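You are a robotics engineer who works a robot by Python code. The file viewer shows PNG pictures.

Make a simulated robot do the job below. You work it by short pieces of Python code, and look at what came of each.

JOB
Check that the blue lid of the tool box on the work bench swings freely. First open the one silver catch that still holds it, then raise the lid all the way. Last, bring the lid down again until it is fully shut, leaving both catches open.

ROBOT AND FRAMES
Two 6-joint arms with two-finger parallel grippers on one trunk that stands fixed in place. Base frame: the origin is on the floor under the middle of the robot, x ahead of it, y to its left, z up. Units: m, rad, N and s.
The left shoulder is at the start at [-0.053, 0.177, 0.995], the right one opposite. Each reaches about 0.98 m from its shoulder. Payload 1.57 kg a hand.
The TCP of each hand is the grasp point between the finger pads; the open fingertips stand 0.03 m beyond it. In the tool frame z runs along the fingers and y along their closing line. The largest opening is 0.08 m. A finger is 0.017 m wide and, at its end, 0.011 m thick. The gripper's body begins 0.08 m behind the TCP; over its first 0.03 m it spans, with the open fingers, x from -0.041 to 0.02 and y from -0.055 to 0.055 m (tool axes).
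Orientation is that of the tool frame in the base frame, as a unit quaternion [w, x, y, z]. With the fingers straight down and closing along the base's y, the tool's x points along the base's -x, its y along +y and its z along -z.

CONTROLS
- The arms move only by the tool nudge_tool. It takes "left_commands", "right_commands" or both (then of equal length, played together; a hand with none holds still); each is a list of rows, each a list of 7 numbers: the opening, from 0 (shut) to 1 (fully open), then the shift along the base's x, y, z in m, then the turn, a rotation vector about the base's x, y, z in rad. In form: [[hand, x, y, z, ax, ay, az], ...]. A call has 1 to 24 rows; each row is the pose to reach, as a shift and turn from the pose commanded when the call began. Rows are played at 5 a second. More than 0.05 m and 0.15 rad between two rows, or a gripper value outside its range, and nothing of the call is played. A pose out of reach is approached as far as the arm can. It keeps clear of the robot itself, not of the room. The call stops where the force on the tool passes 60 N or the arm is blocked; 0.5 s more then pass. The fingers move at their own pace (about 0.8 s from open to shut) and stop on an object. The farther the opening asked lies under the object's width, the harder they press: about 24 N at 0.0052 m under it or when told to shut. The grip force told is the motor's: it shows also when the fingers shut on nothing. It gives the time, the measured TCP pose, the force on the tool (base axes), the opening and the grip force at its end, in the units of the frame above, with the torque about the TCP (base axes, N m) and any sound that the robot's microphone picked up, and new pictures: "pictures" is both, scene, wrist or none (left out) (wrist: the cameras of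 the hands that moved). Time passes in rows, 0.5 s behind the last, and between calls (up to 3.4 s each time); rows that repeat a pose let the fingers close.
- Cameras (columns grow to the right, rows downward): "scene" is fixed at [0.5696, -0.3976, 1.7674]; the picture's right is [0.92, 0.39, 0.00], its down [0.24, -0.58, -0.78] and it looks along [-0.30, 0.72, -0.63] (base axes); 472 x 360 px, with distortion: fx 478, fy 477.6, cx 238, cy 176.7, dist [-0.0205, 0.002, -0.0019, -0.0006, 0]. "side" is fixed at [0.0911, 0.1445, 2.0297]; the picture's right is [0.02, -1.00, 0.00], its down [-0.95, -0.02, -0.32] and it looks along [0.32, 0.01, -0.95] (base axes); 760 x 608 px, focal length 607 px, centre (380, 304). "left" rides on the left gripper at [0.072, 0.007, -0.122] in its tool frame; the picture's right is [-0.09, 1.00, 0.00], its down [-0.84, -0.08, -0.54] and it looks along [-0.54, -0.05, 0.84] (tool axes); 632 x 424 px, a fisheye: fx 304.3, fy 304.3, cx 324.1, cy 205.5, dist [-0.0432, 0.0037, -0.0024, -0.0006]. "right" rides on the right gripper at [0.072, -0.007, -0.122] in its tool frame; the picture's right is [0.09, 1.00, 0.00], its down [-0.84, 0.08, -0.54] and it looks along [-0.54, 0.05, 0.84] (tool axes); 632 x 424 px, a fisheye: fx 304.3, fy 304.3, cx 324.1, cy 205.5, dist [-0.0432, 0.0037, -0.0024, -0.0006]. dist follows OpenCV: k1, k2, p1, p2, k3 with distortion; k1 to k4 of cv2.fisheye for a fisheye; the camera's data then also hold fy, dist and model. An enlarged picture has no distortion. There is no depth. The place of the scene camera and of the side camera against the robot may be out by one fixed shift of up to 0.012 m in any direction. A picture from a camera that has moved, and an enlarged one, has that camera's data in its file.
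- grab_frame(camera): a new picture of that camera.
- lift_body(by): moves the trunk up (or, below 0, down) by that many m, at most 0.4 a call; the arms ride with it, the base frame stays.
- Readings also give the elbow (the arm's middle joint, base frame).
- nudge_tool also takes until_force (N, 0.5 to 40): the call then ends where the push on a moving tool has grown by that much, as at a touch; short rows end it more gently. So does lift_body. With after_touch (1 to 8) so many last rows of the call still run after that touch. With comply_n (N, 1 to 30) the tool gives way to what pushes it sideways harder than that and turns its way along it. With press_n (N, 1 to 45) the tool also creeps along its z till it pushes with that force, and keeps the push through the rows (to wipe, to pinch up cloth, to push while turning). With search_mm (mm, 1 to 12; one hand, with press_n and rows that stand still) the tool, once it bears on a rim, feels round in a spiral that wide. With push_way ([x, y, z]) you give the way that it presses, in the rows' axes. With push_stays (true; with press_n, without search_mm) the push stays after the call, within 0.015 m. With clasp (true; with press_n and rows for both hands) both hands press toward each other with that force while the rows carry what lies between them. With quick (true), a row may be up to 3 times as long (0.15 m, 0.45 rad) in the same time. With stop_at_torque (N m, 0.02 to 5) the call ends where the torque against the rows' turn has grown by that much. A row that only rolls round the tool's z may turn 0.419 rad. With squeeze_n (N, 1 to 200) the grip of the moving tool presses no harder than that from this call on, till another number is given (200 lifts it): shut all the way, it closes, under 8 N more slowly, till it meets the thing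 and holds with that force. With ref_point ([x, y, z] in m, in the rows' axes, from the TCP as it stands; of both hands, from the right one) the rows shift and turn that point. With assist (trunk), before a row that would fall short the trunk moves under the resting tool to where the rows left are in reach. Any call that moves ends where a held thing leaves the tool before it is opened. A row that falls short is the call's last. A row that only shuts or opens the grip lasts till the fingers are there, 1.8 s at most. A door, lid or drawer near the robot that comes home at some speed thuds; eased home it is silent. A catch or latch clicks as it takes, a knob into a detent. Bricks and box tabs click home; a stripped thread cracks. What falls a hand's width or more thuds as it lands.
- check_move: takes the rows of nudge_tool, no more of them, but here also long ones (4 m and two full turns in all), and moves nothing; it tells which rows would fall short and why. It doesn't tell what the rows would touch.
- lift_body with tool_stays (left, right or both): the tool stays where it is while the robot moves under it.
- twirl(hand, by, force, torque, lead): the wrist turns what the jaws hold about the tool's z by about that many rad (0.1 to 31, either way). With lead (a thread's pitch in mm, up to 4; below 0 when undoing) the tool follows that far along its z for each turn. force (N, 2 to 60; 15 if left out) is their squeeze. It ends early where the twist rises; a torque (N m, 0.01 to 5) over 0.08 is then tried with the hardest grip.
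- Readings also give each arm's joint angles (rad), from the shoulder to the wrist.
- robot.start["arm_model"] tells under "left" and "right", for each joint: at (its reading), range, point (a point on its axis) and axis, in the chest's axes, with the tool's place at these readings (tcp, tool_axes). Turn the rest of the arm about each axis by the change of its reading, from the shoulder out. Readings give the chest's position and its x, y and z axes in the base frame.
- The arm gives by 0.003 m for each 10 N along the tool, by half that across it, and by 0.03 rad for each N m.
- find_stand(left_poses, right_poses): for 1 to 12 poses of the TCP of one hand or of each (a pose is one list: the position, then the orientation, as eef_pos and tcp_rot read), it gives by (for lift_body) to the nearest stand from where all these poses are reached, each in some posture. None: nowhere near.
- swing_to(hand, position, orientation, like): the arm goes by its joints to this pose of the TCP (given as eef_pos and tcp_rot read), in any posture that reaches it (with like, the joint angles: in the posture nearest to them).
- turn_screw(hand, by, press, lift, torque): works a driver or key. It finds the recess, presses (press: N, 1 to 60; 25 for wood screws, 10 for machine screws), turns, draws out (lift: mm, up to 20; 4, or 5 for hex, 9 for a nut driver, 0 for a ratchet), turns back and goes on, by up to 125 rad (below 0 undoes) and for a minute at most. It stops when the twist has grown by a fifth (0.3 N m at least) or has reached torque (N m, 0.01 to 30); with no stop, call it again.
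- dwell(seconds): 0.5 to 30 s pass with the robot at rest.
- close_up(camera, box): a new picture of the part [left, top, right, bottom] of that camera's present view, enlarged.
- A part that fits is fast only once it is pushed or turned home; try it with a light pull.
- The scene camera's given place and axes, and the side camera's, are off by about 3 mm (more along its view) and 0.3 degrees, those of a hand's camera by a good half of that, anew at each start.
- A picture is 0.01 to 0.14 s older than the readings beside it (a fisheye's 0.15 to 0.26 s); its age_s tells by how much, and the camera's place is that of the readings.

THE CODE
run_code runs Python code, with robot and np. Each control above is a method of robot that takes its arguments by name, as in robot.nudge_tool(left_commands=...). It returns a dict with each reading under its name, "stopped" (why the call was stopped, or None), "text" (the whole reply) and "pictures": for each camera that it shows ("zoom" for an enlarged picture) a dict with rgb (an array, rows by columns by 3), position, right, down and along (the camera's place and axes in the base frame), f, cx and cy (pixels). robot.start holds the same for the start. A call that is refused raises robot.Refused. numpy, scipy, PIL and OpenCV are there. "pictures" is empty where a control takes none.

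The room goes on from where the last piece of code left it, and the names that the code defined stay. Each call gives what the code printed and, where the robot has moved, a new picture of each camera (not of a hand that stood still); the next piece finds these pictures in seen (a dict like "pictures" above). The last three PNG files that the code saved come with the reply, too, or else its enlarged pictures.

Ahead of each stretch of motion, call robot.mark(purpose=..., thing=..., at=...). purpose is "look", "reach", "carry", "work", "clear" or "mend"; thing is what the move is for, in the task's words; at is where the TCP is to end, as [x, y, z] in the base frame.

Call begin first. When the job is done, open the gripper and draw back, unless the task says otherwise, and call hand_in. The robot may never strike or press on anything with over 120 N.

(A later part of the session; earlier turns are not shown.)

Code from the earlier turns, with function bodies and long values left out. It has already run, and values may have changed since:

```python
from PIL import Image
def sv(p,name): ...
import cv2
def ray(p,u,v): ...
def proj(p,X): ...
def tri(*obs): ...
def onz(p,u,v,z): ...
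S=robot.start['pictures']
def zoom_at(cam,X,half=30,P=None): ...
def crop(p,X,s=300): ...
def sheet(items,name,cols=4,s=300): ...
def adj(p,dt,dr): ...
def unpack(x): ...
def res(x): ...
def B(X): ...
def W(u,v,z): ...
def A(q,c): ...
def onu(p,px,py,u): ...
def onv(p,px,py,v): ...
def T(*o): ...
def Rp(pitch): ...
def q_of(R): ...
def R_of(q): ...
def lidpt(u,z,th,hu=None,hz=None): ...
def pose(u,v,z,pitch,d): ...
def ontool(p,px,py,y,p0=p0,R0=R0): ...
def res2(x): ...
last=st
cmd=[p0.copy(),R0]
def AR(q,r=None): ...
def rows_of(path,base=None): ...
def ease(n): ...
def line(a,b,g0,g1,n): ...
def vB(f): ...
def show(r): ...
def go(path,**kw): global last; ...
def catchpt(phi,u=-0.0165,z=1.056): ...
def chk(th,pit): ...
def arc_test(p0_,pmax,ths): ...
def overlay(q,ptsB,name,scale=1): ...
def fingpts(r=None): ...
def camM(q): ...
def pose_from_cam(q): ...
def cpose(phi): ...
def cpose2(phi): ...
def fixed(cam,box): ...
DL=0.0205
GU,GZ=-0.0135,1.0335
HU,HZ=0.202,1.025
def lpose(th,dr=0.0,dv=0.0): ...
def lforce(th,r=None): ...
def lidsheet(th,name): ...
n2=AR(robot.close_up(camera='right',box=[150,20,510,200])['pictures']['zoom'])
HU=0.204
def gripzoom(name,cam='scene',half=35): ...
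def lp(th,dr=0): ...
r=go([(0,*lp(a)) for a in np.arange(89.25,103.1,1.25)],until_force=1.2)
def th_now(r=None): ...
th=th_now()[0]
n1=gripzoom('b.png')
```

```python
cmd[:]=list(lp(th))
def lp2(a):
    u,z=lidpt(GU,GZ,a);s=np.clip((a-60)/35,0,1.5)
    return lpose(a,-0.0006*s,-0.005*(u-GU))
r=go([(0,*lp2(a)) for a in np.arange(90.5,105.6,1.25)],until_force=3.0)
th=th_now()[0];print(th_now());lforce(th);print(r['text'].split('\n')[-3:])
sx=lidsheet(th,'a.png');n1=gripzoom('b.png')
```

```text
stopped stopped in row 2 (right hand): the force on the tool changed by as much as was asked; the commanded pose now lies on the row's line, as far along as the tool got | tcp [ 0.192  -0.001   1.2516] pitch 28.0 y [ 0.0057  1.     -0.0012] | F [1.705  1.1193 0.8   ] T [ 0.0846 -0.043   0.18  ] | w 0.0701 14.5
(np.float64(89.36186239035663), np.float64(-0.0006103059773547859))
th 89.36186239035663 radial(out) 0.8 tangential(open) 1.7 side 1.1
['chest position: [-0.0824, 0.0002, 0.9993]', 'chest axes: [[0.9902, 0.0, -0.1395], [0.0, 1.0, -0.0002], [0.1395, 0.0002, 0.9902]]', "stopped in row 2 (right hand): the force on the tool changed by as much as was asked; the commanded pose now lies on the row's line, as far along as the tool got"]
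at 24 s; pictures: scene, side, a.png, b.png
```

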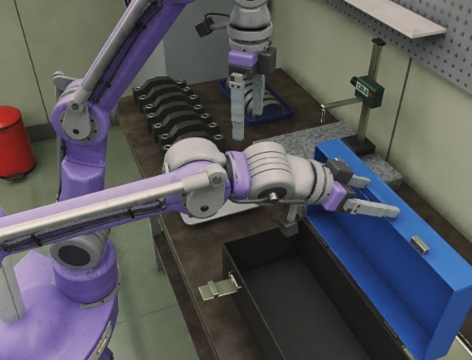

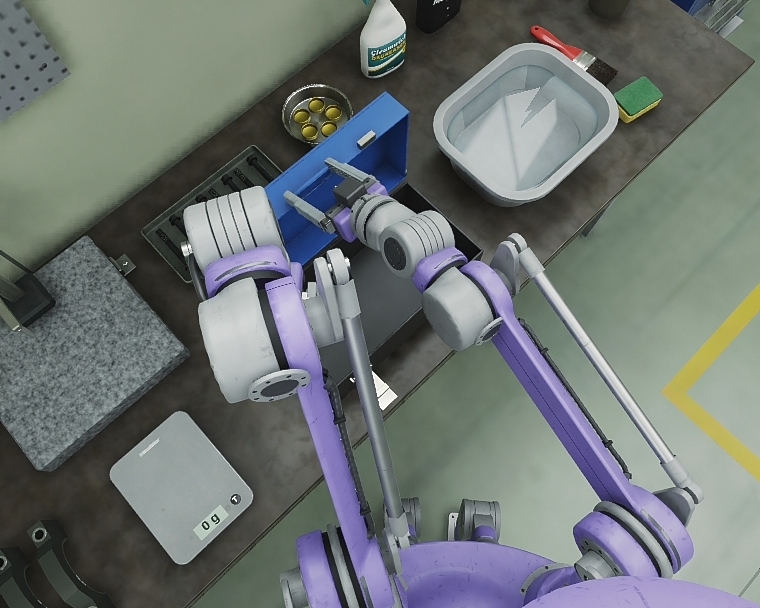

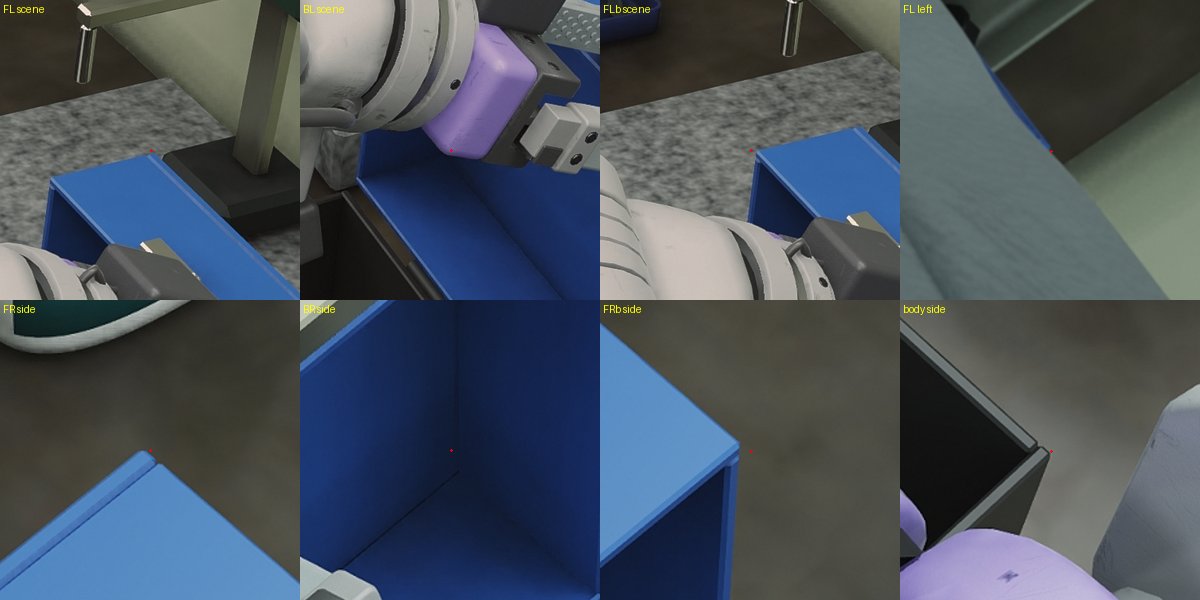

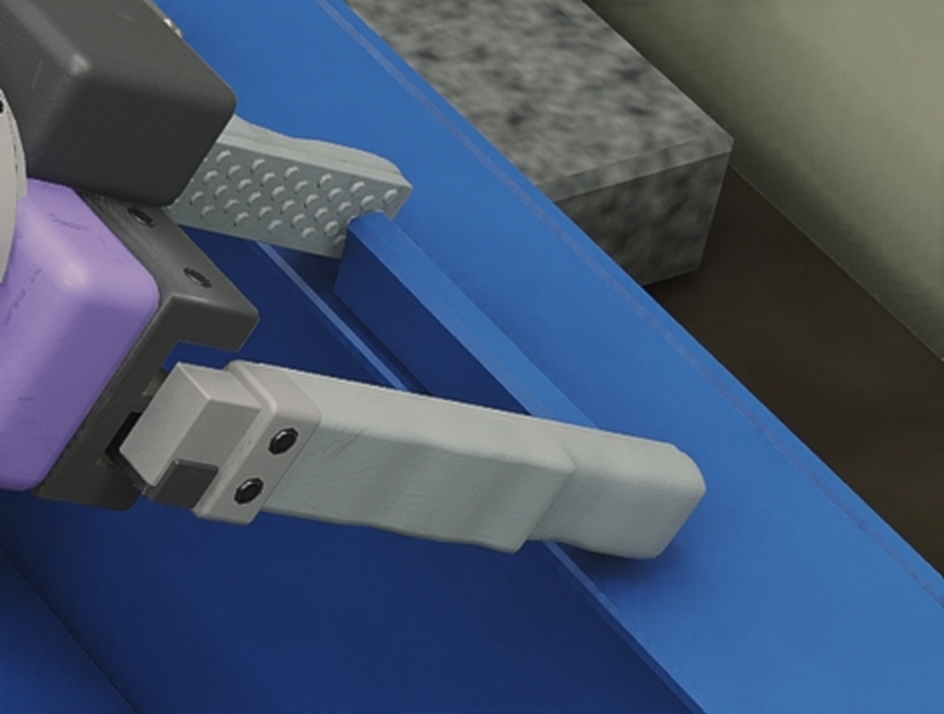

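```python
cmd[:]=list(lp(89.4))
r=go([(0,*lp2(a)) for a in (90.2,91.4,92.4)])
th=th_now()[0];print(th_now());lforce(th)
sx=lidsheet(th,'a.png');n1=gripzoom('b.png')
```

```text
stopped None | tcp [ 0.203  -0.0008  1.2513] pitch 28.9 y [ 0.0037  1.     -0.0004] | F [0.6389 0.349  4.1   ] T [-0.092  -0.0064 -0.08  ] | w 0.0701 14.9
(np.float64(92.23736406637276), np.float64(-0.0006223003227806834))
th 92.23736406637276 radial(out) 4.1 tangential(open) 0.5 side 0.3
at 24 s; pictures: scene, right, side, a.png, b.png
```

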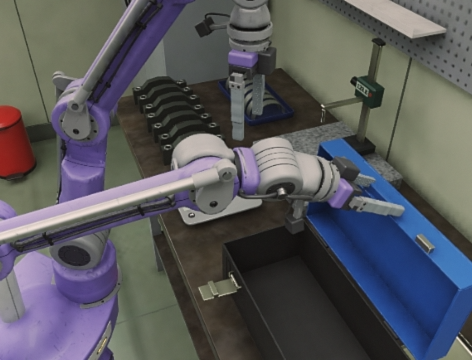

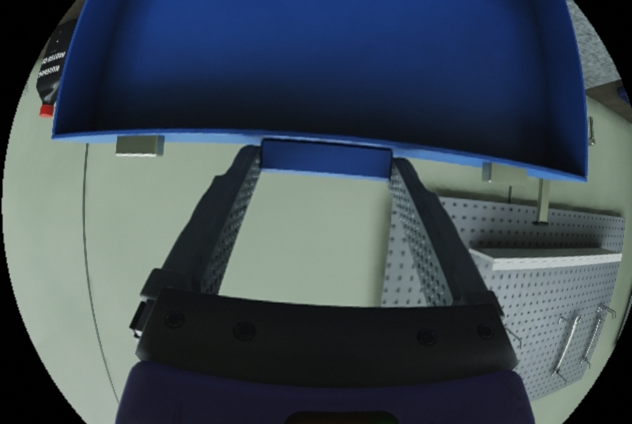

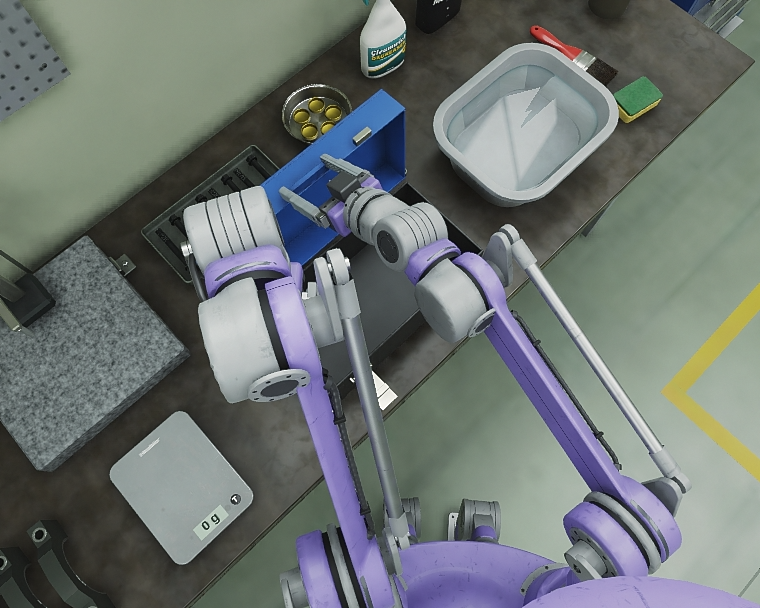

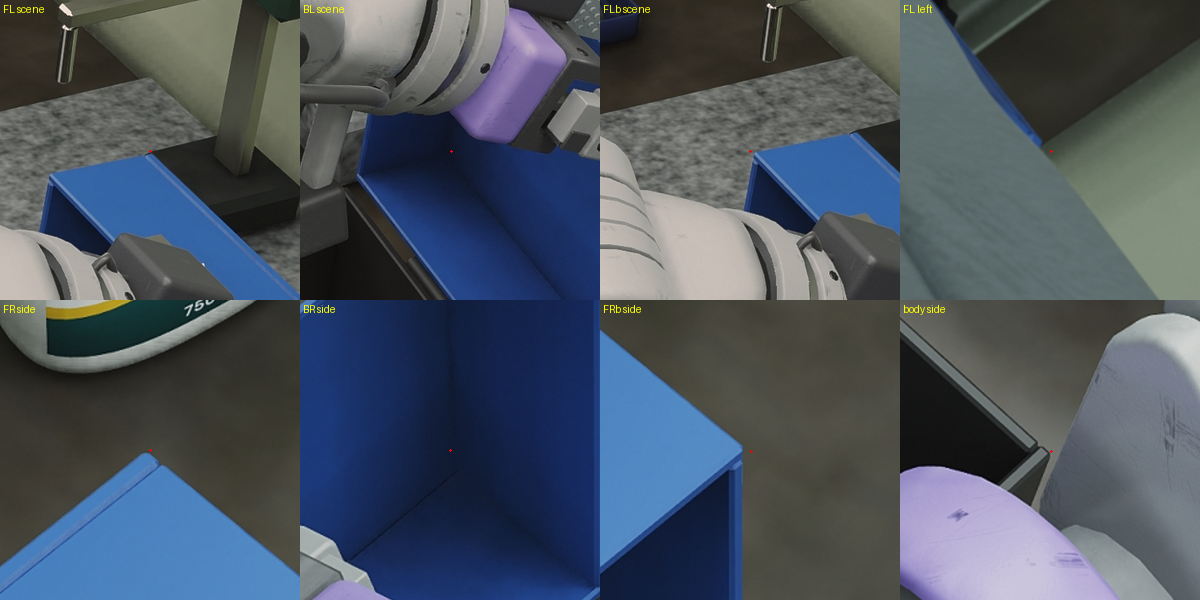

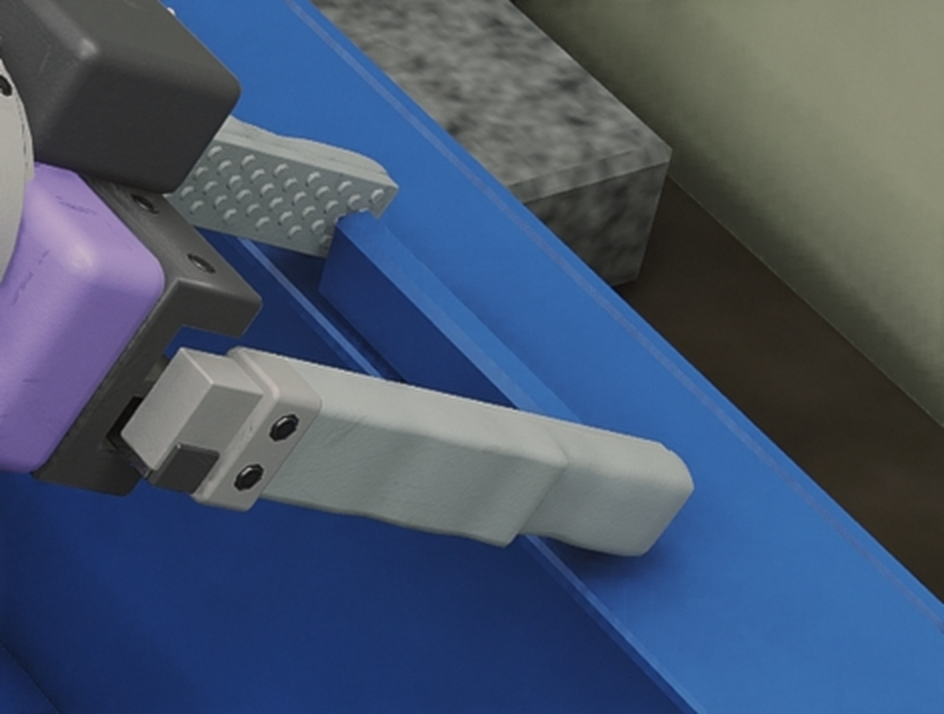

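```python
def lp3(a):
    u,z=lidpt(GU,GZ,a);s=np.clip((a-60)/35,0,1.5)
    return lpose(a,-0.0003*s,-0.005*(u-GU))
def bodypic(): return cv2.cvtColor(fixed('scene',[195,255,255,315])['rgb'],cv2.COLOR_RGB2GRAY)
ref=bodypic();Image.fromarray(ref).save('ref.png')
def bodyshift():
    im=bodypic();tp=ref[110:290,70:330];m=cv2.matchTemplate(im,tp,cv2.TM_CCOEFF_NORMED);_,mx,_,loc=cv2.minMaxLoc(m)
    return (loc[0]-70)/2.8,(loc[1]-110)/2.8,mx
def tang(th):
    F=vB(last['right_ft_force']);t=np.radians(th);return F[0]*np.sin(t)+F[2]*np.cos(t)
cur=92.4
for tgt in (101,106,111):
    r=go([(0,*lp3(a)) for a in np.linspace(cur,tgt,int(np.ceil((tgt-cur)/1.6))+1)[1:]]);cur=tgt
    lforce(tgt);bs=bodyshift();print('body mm',bs,[l for l in r['text'].split('\n') if 'sound' in l or 'heard' in l])
    if r['stopped'] or tang(tgt)<-0.3 or np.hypot(*bs[:2])>0.7: break
sx=lidsheet(cur,'a.png');n1=gripzoom('b.png')
```

```text
stopped None | tcp [ 0.2347 -0.0013  1.2454] pitch 30.3 y [ 0.0047  1.     -0.0004] | F [ 1.7672 -0.0832  0.5   ] T [-0.0991 -0.0134 -0.25  ] | w 0.0701 14.3
th 101 radial(out) 0.8 tangential(open) 1.6 side -0.1
body mm (0.0, 0.0, 0.9987182021141052) []
stopped None | tcp [ 0.2528 -0.001   1.2427] pitch 31.6 y [0.0022 1.     0.0007] | F [-2.6157  0.0892  2.2   ] T [-0.0561  0.0711 -0.25  ] | w 0.0701 14.4
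th 106 radial(out) 1.4 tangential(open) -3.1 side 0.1
body mm (1.4285714285714286, -3.2142857142857144, 0.9837067723274231) []
at 27 s; pictures: scene, right, side, ref.png, a.png, b.png
```

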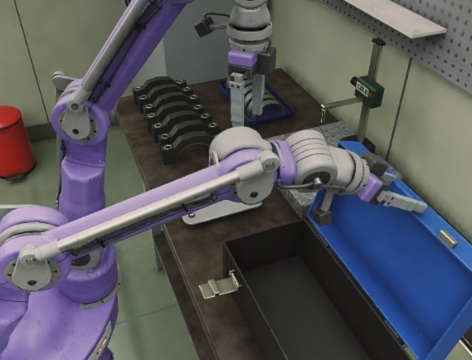

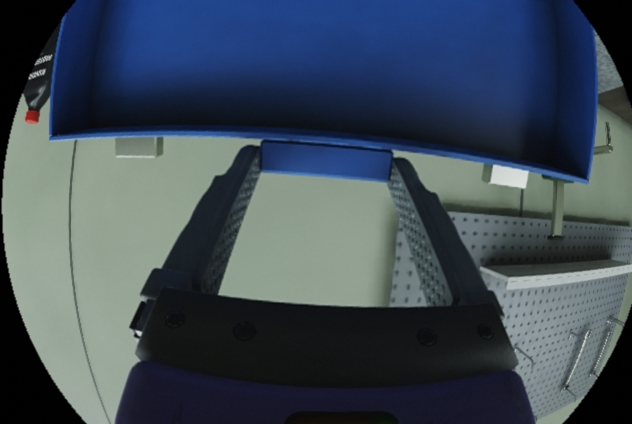

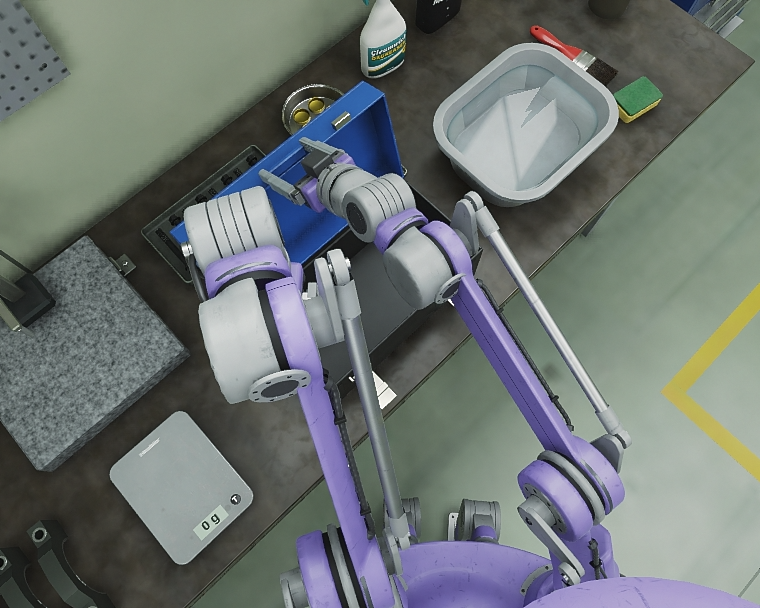

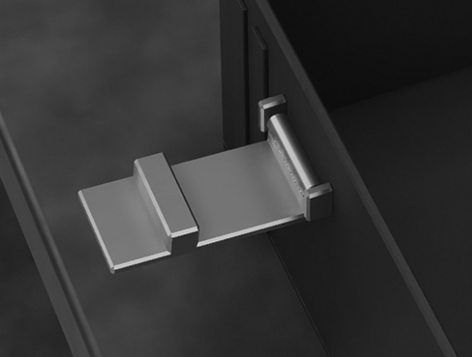

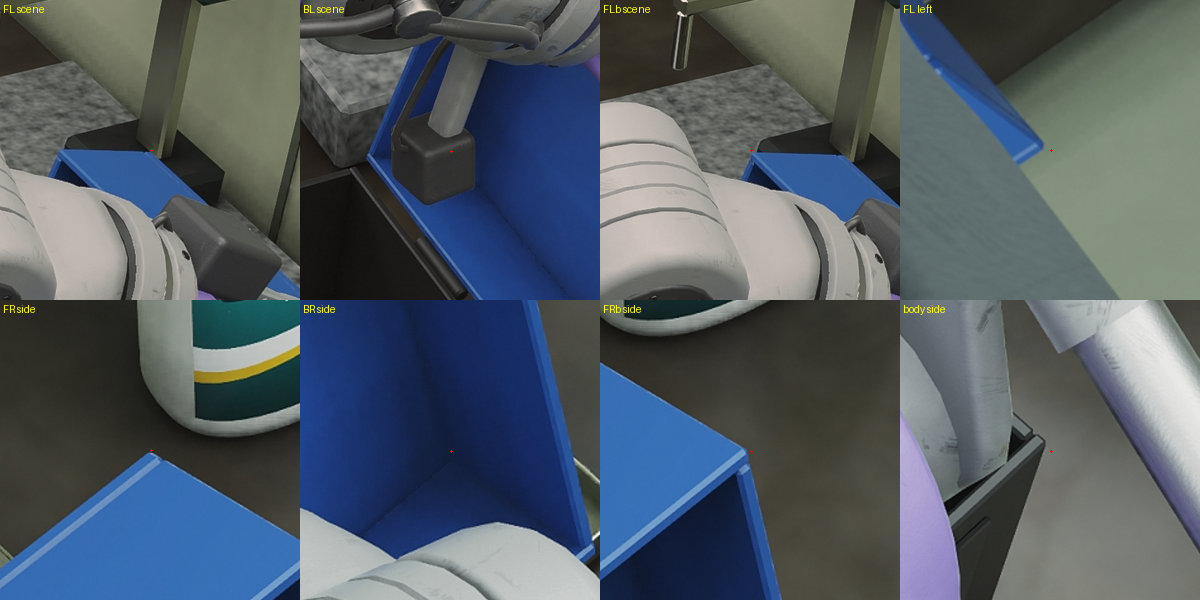

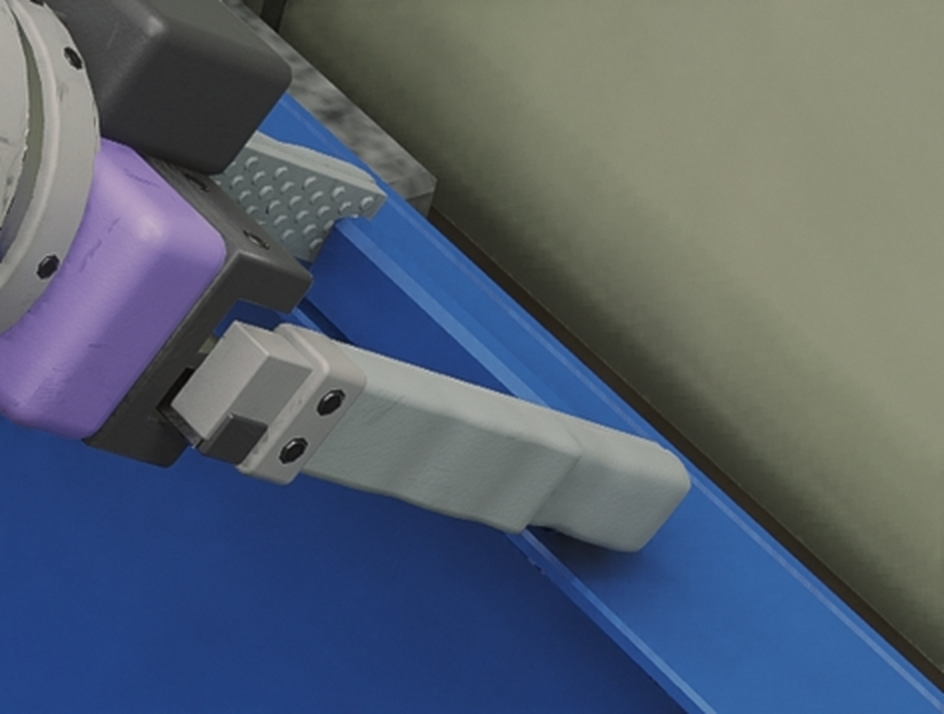

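```python
robot.mark(purpose='work',thing='blue lid of the tool box',at=list(map(float,lp3(0)[0])))
angs=[105,103.3,100,95,89,82.5,76,69,62,55,48,41,34,28,22,17,12.5,9,6,4,2.4,1.3,0.5,0]
r=go([(0,*lp3(a)) for a in angs]);lforce(0);print(r['text'])
sx=lidsheet(0,'a.png');n1=gripzoom('b.png',half=40)
n2=AR(robot.close_up(camera='right',box=[150,60,510,240])['pictures']['zoom'])
Image.fromarray((255*(n2['rgb']/255.)**0.6).astype(np.uint8)).resize((1264,1264),Image.LANCZOS).save('c.png')
```

```text
stopped None | tcp [-0.0335  0.0008  1.0386] pitch 10.7 y [ 0.0005  1.     -0.0005] | F [-1.2748 -0.2738  4.6   ] T [-0.015  -0.1272  0.41  ] | w 0.0701 14.9
th 0 radial(out) 1.3 tangential(open) 4.6 side -0.3
time_s: 32.5
left_eef_pos: [0.3049, 0.2795, 1.3472]
left_tcp_rot: [0.0, -0.001, 1.0, 0.001]
left_ft_force: [0.4, 0.0, 0.0]
left_ft_torque: [0.0, 0.0, 0.02]
left_gripper_width: 0.0802
left_grasp_force: 0.1
left_joint angles: [0.358, 0.103, 0.0, 0.524, 0.049, 1.44, -0.361]
left_elbow: [0.0281, 0.1862, 1.3303]
right_eef_pos: [0.3753, 0.0943, 1.0386]
right_tcp_rot: [0.589, -0.297, 0.71, 0.246]
right_ft_force: [-0.7, -1.1, 4.6]
right_ft_torque: [0.08, -0.1, 0.41]
right_gripper_width: 0.0701
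right_grasp_force: 14.9
right_joint angles: [-0.417, -0.12, 0.0, 2.337, 1.326, 0.37, -1.442]
right_elbow: [-0.0414, -0.1924, 1.3369]
right joints allow a turn about the tool's z of: [4.363, -1.571]
trunk travel left (down, up): [-0.278, 0.05]
chest position: [-0.0825, -0.0001, 0.9993]
chest axes: [[0.9903, 0.0, -0.1393], [0.0, 1.0, 0.0001], [0.1393, -0.0001, 0.9903]]
heard: click
at 32 s; pictures: scene, right, side, a.png, b.png, c.png
```

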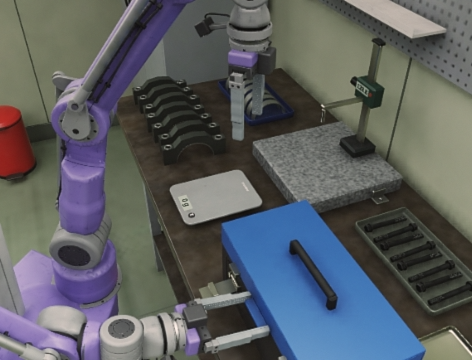

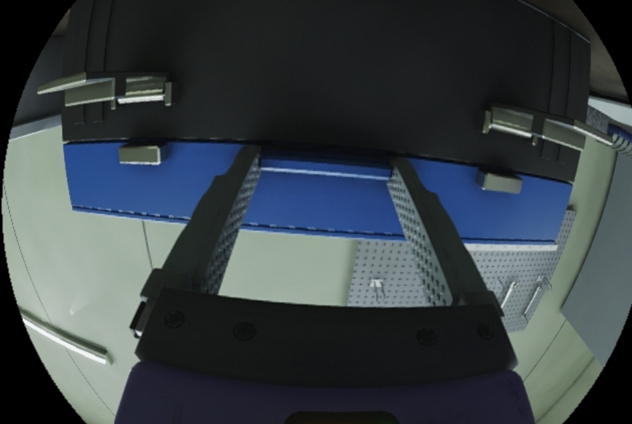

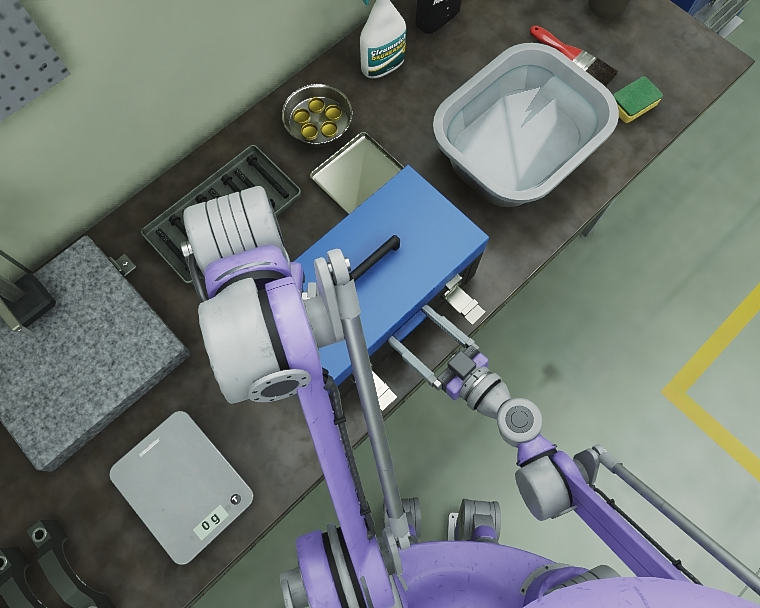

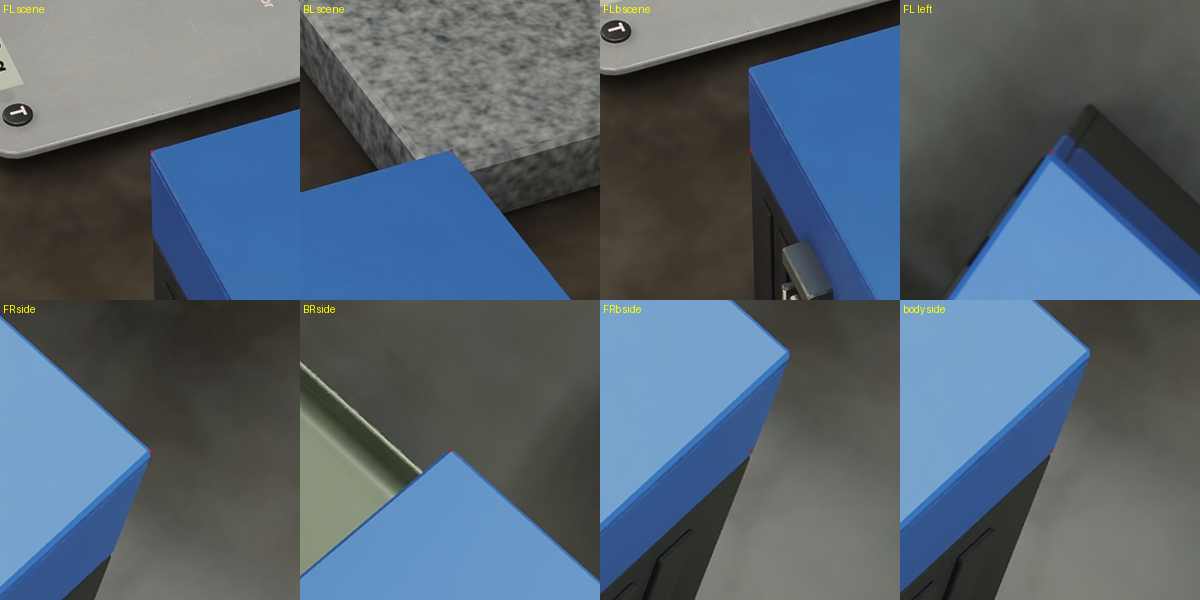

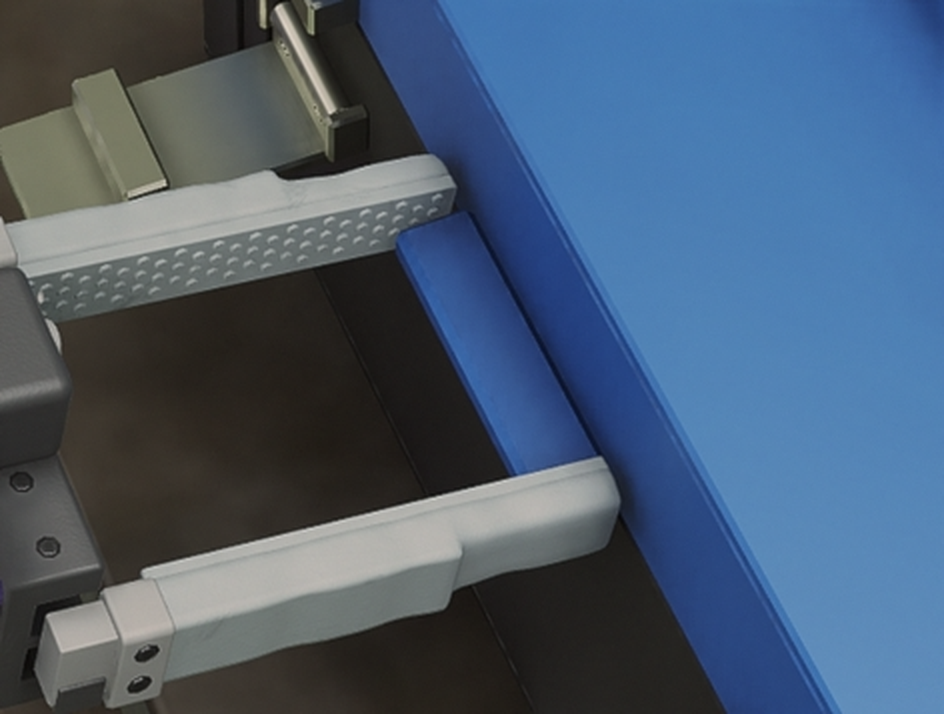

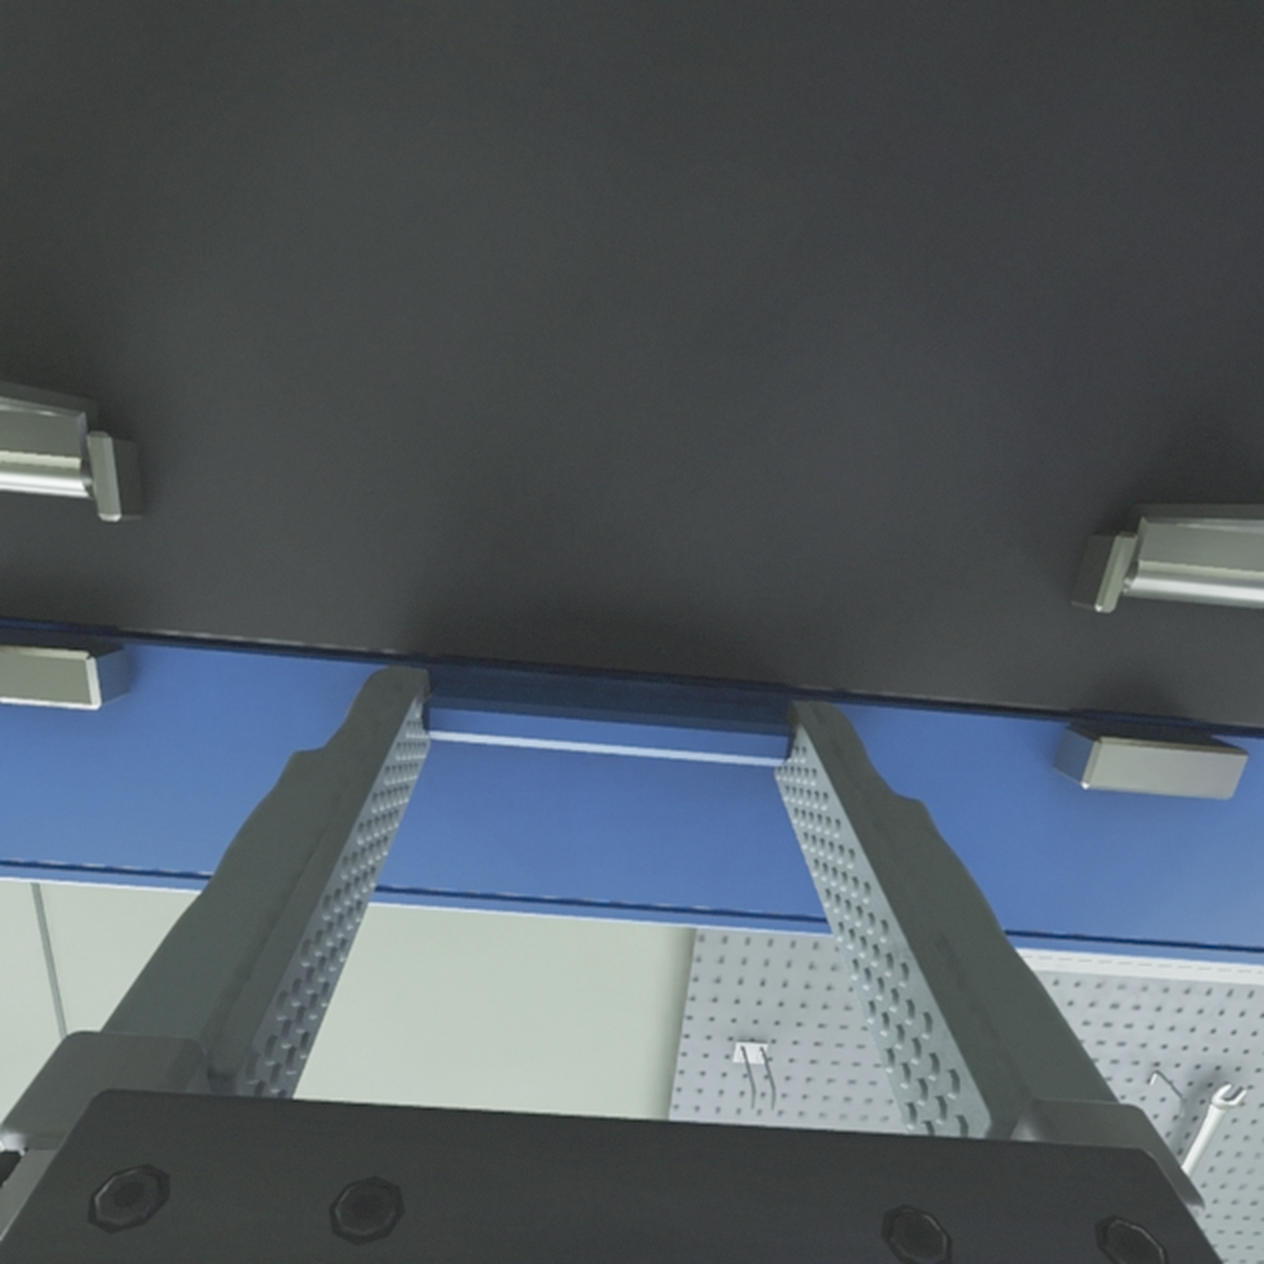

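```python
end=(W(-0.115,0,1.16),Rp(25))
path=[(1,*cmd)]+line(cmd,end,1,1,9)
c=robot.check_move(right_commands=rows_of(path))['text'];print(c)
if c.startswith('every'):
    robot.mark(purpose='clear',thing='blue lid of the tool box',at=list(map(float,end[0])))
    r=go(path);print(r['text'].split('\n')[-2:])
    sx=lidsheet(0,'a.png')
    sv(robot.close_up(camera='right',box=[90,10,560,220])['pictures']['zoom'],'b.png')
    a=robot.grab_frame(camera='side')['pictures']['side']['rgb']
    Image.fromarray(cv2.addWeighted(a,.5,S['side']['rgb'],.5,0)).save('c.png')
```

```text
every row is in reach
stopped None | tcp [-0.1153  0.0011  1.1599] pitch 25.4 y [-0.0005  1.     -0.003 ] | F [-0.5657  0.004  -0.3   ] T [-0.0214 -0.0211 -0.01  ] | w 0.0802 0.1
['chest position: [-0.0826, -0.0001, 0.9992]', 'chest axes: [[0.9902, 0.0, -0.1394], [0.0, 1.0, 0.0001], [0.1394, -0.0001, 0.9902]]']
at 35 s; pictures: scene, right, side, a.png, b.png, c.png
```

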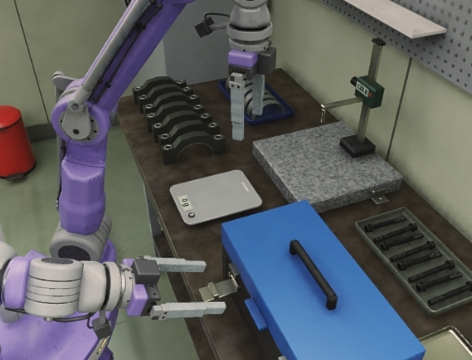

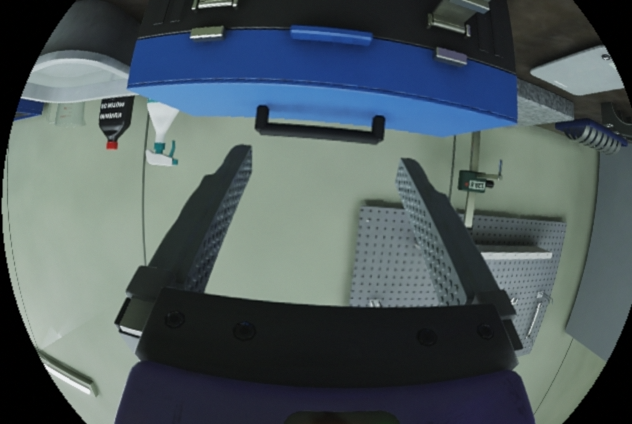

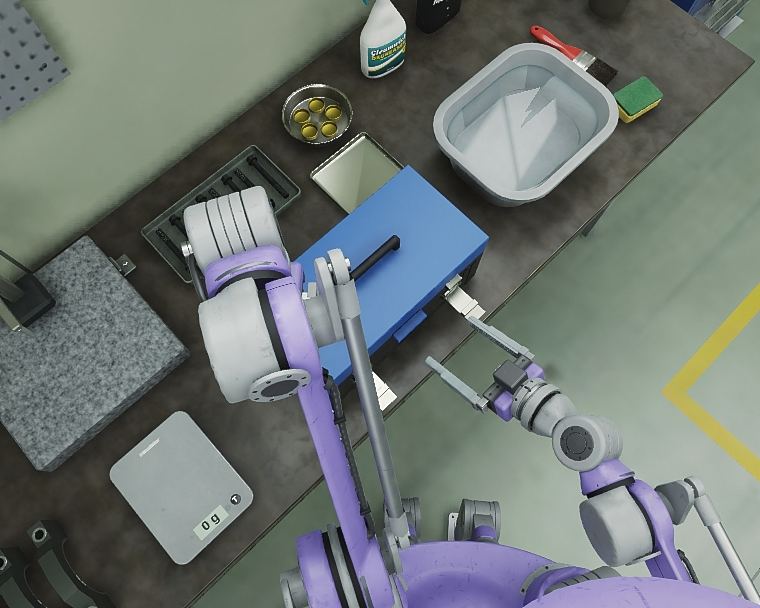

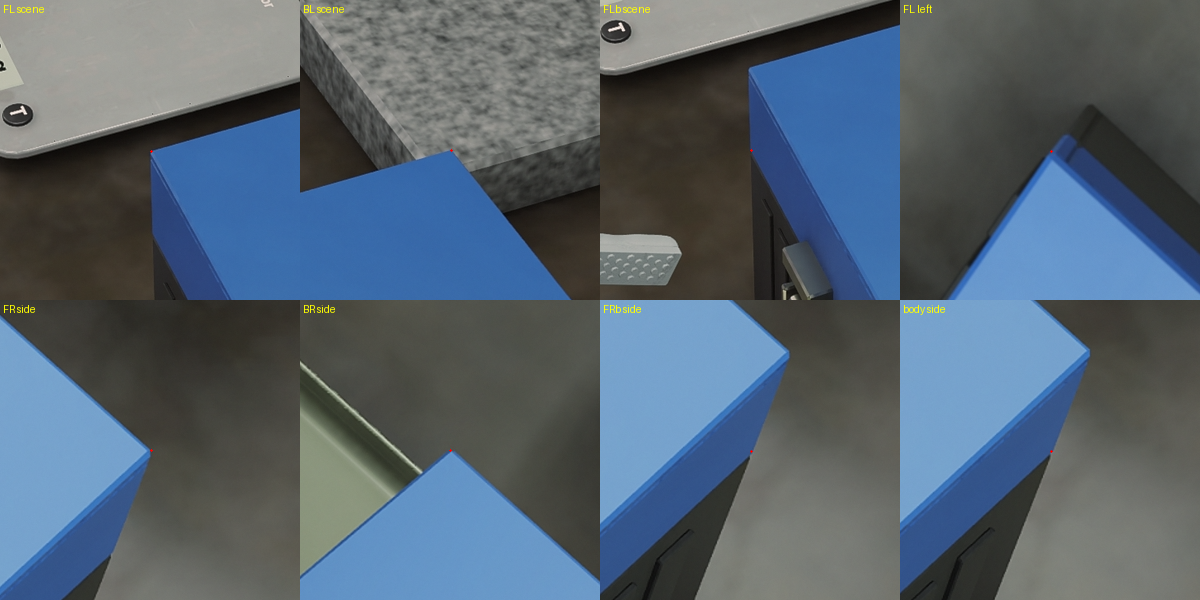

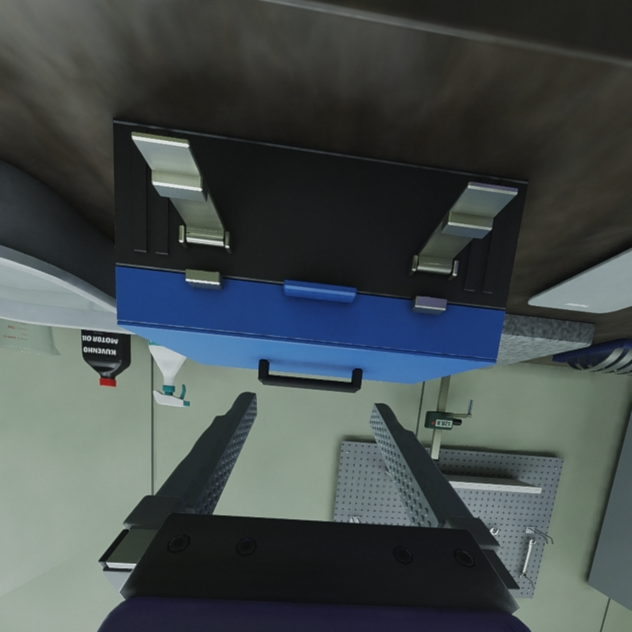

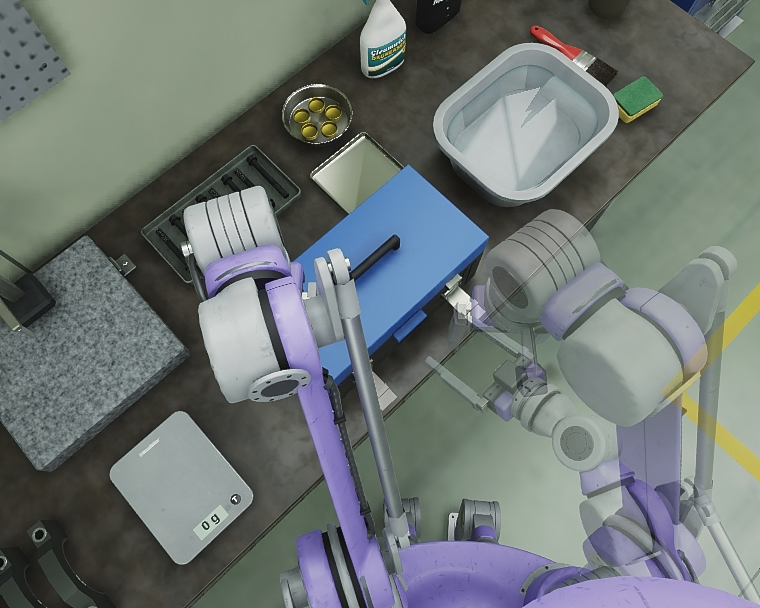

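Request:
hand_in()

```text
Handed in.
```

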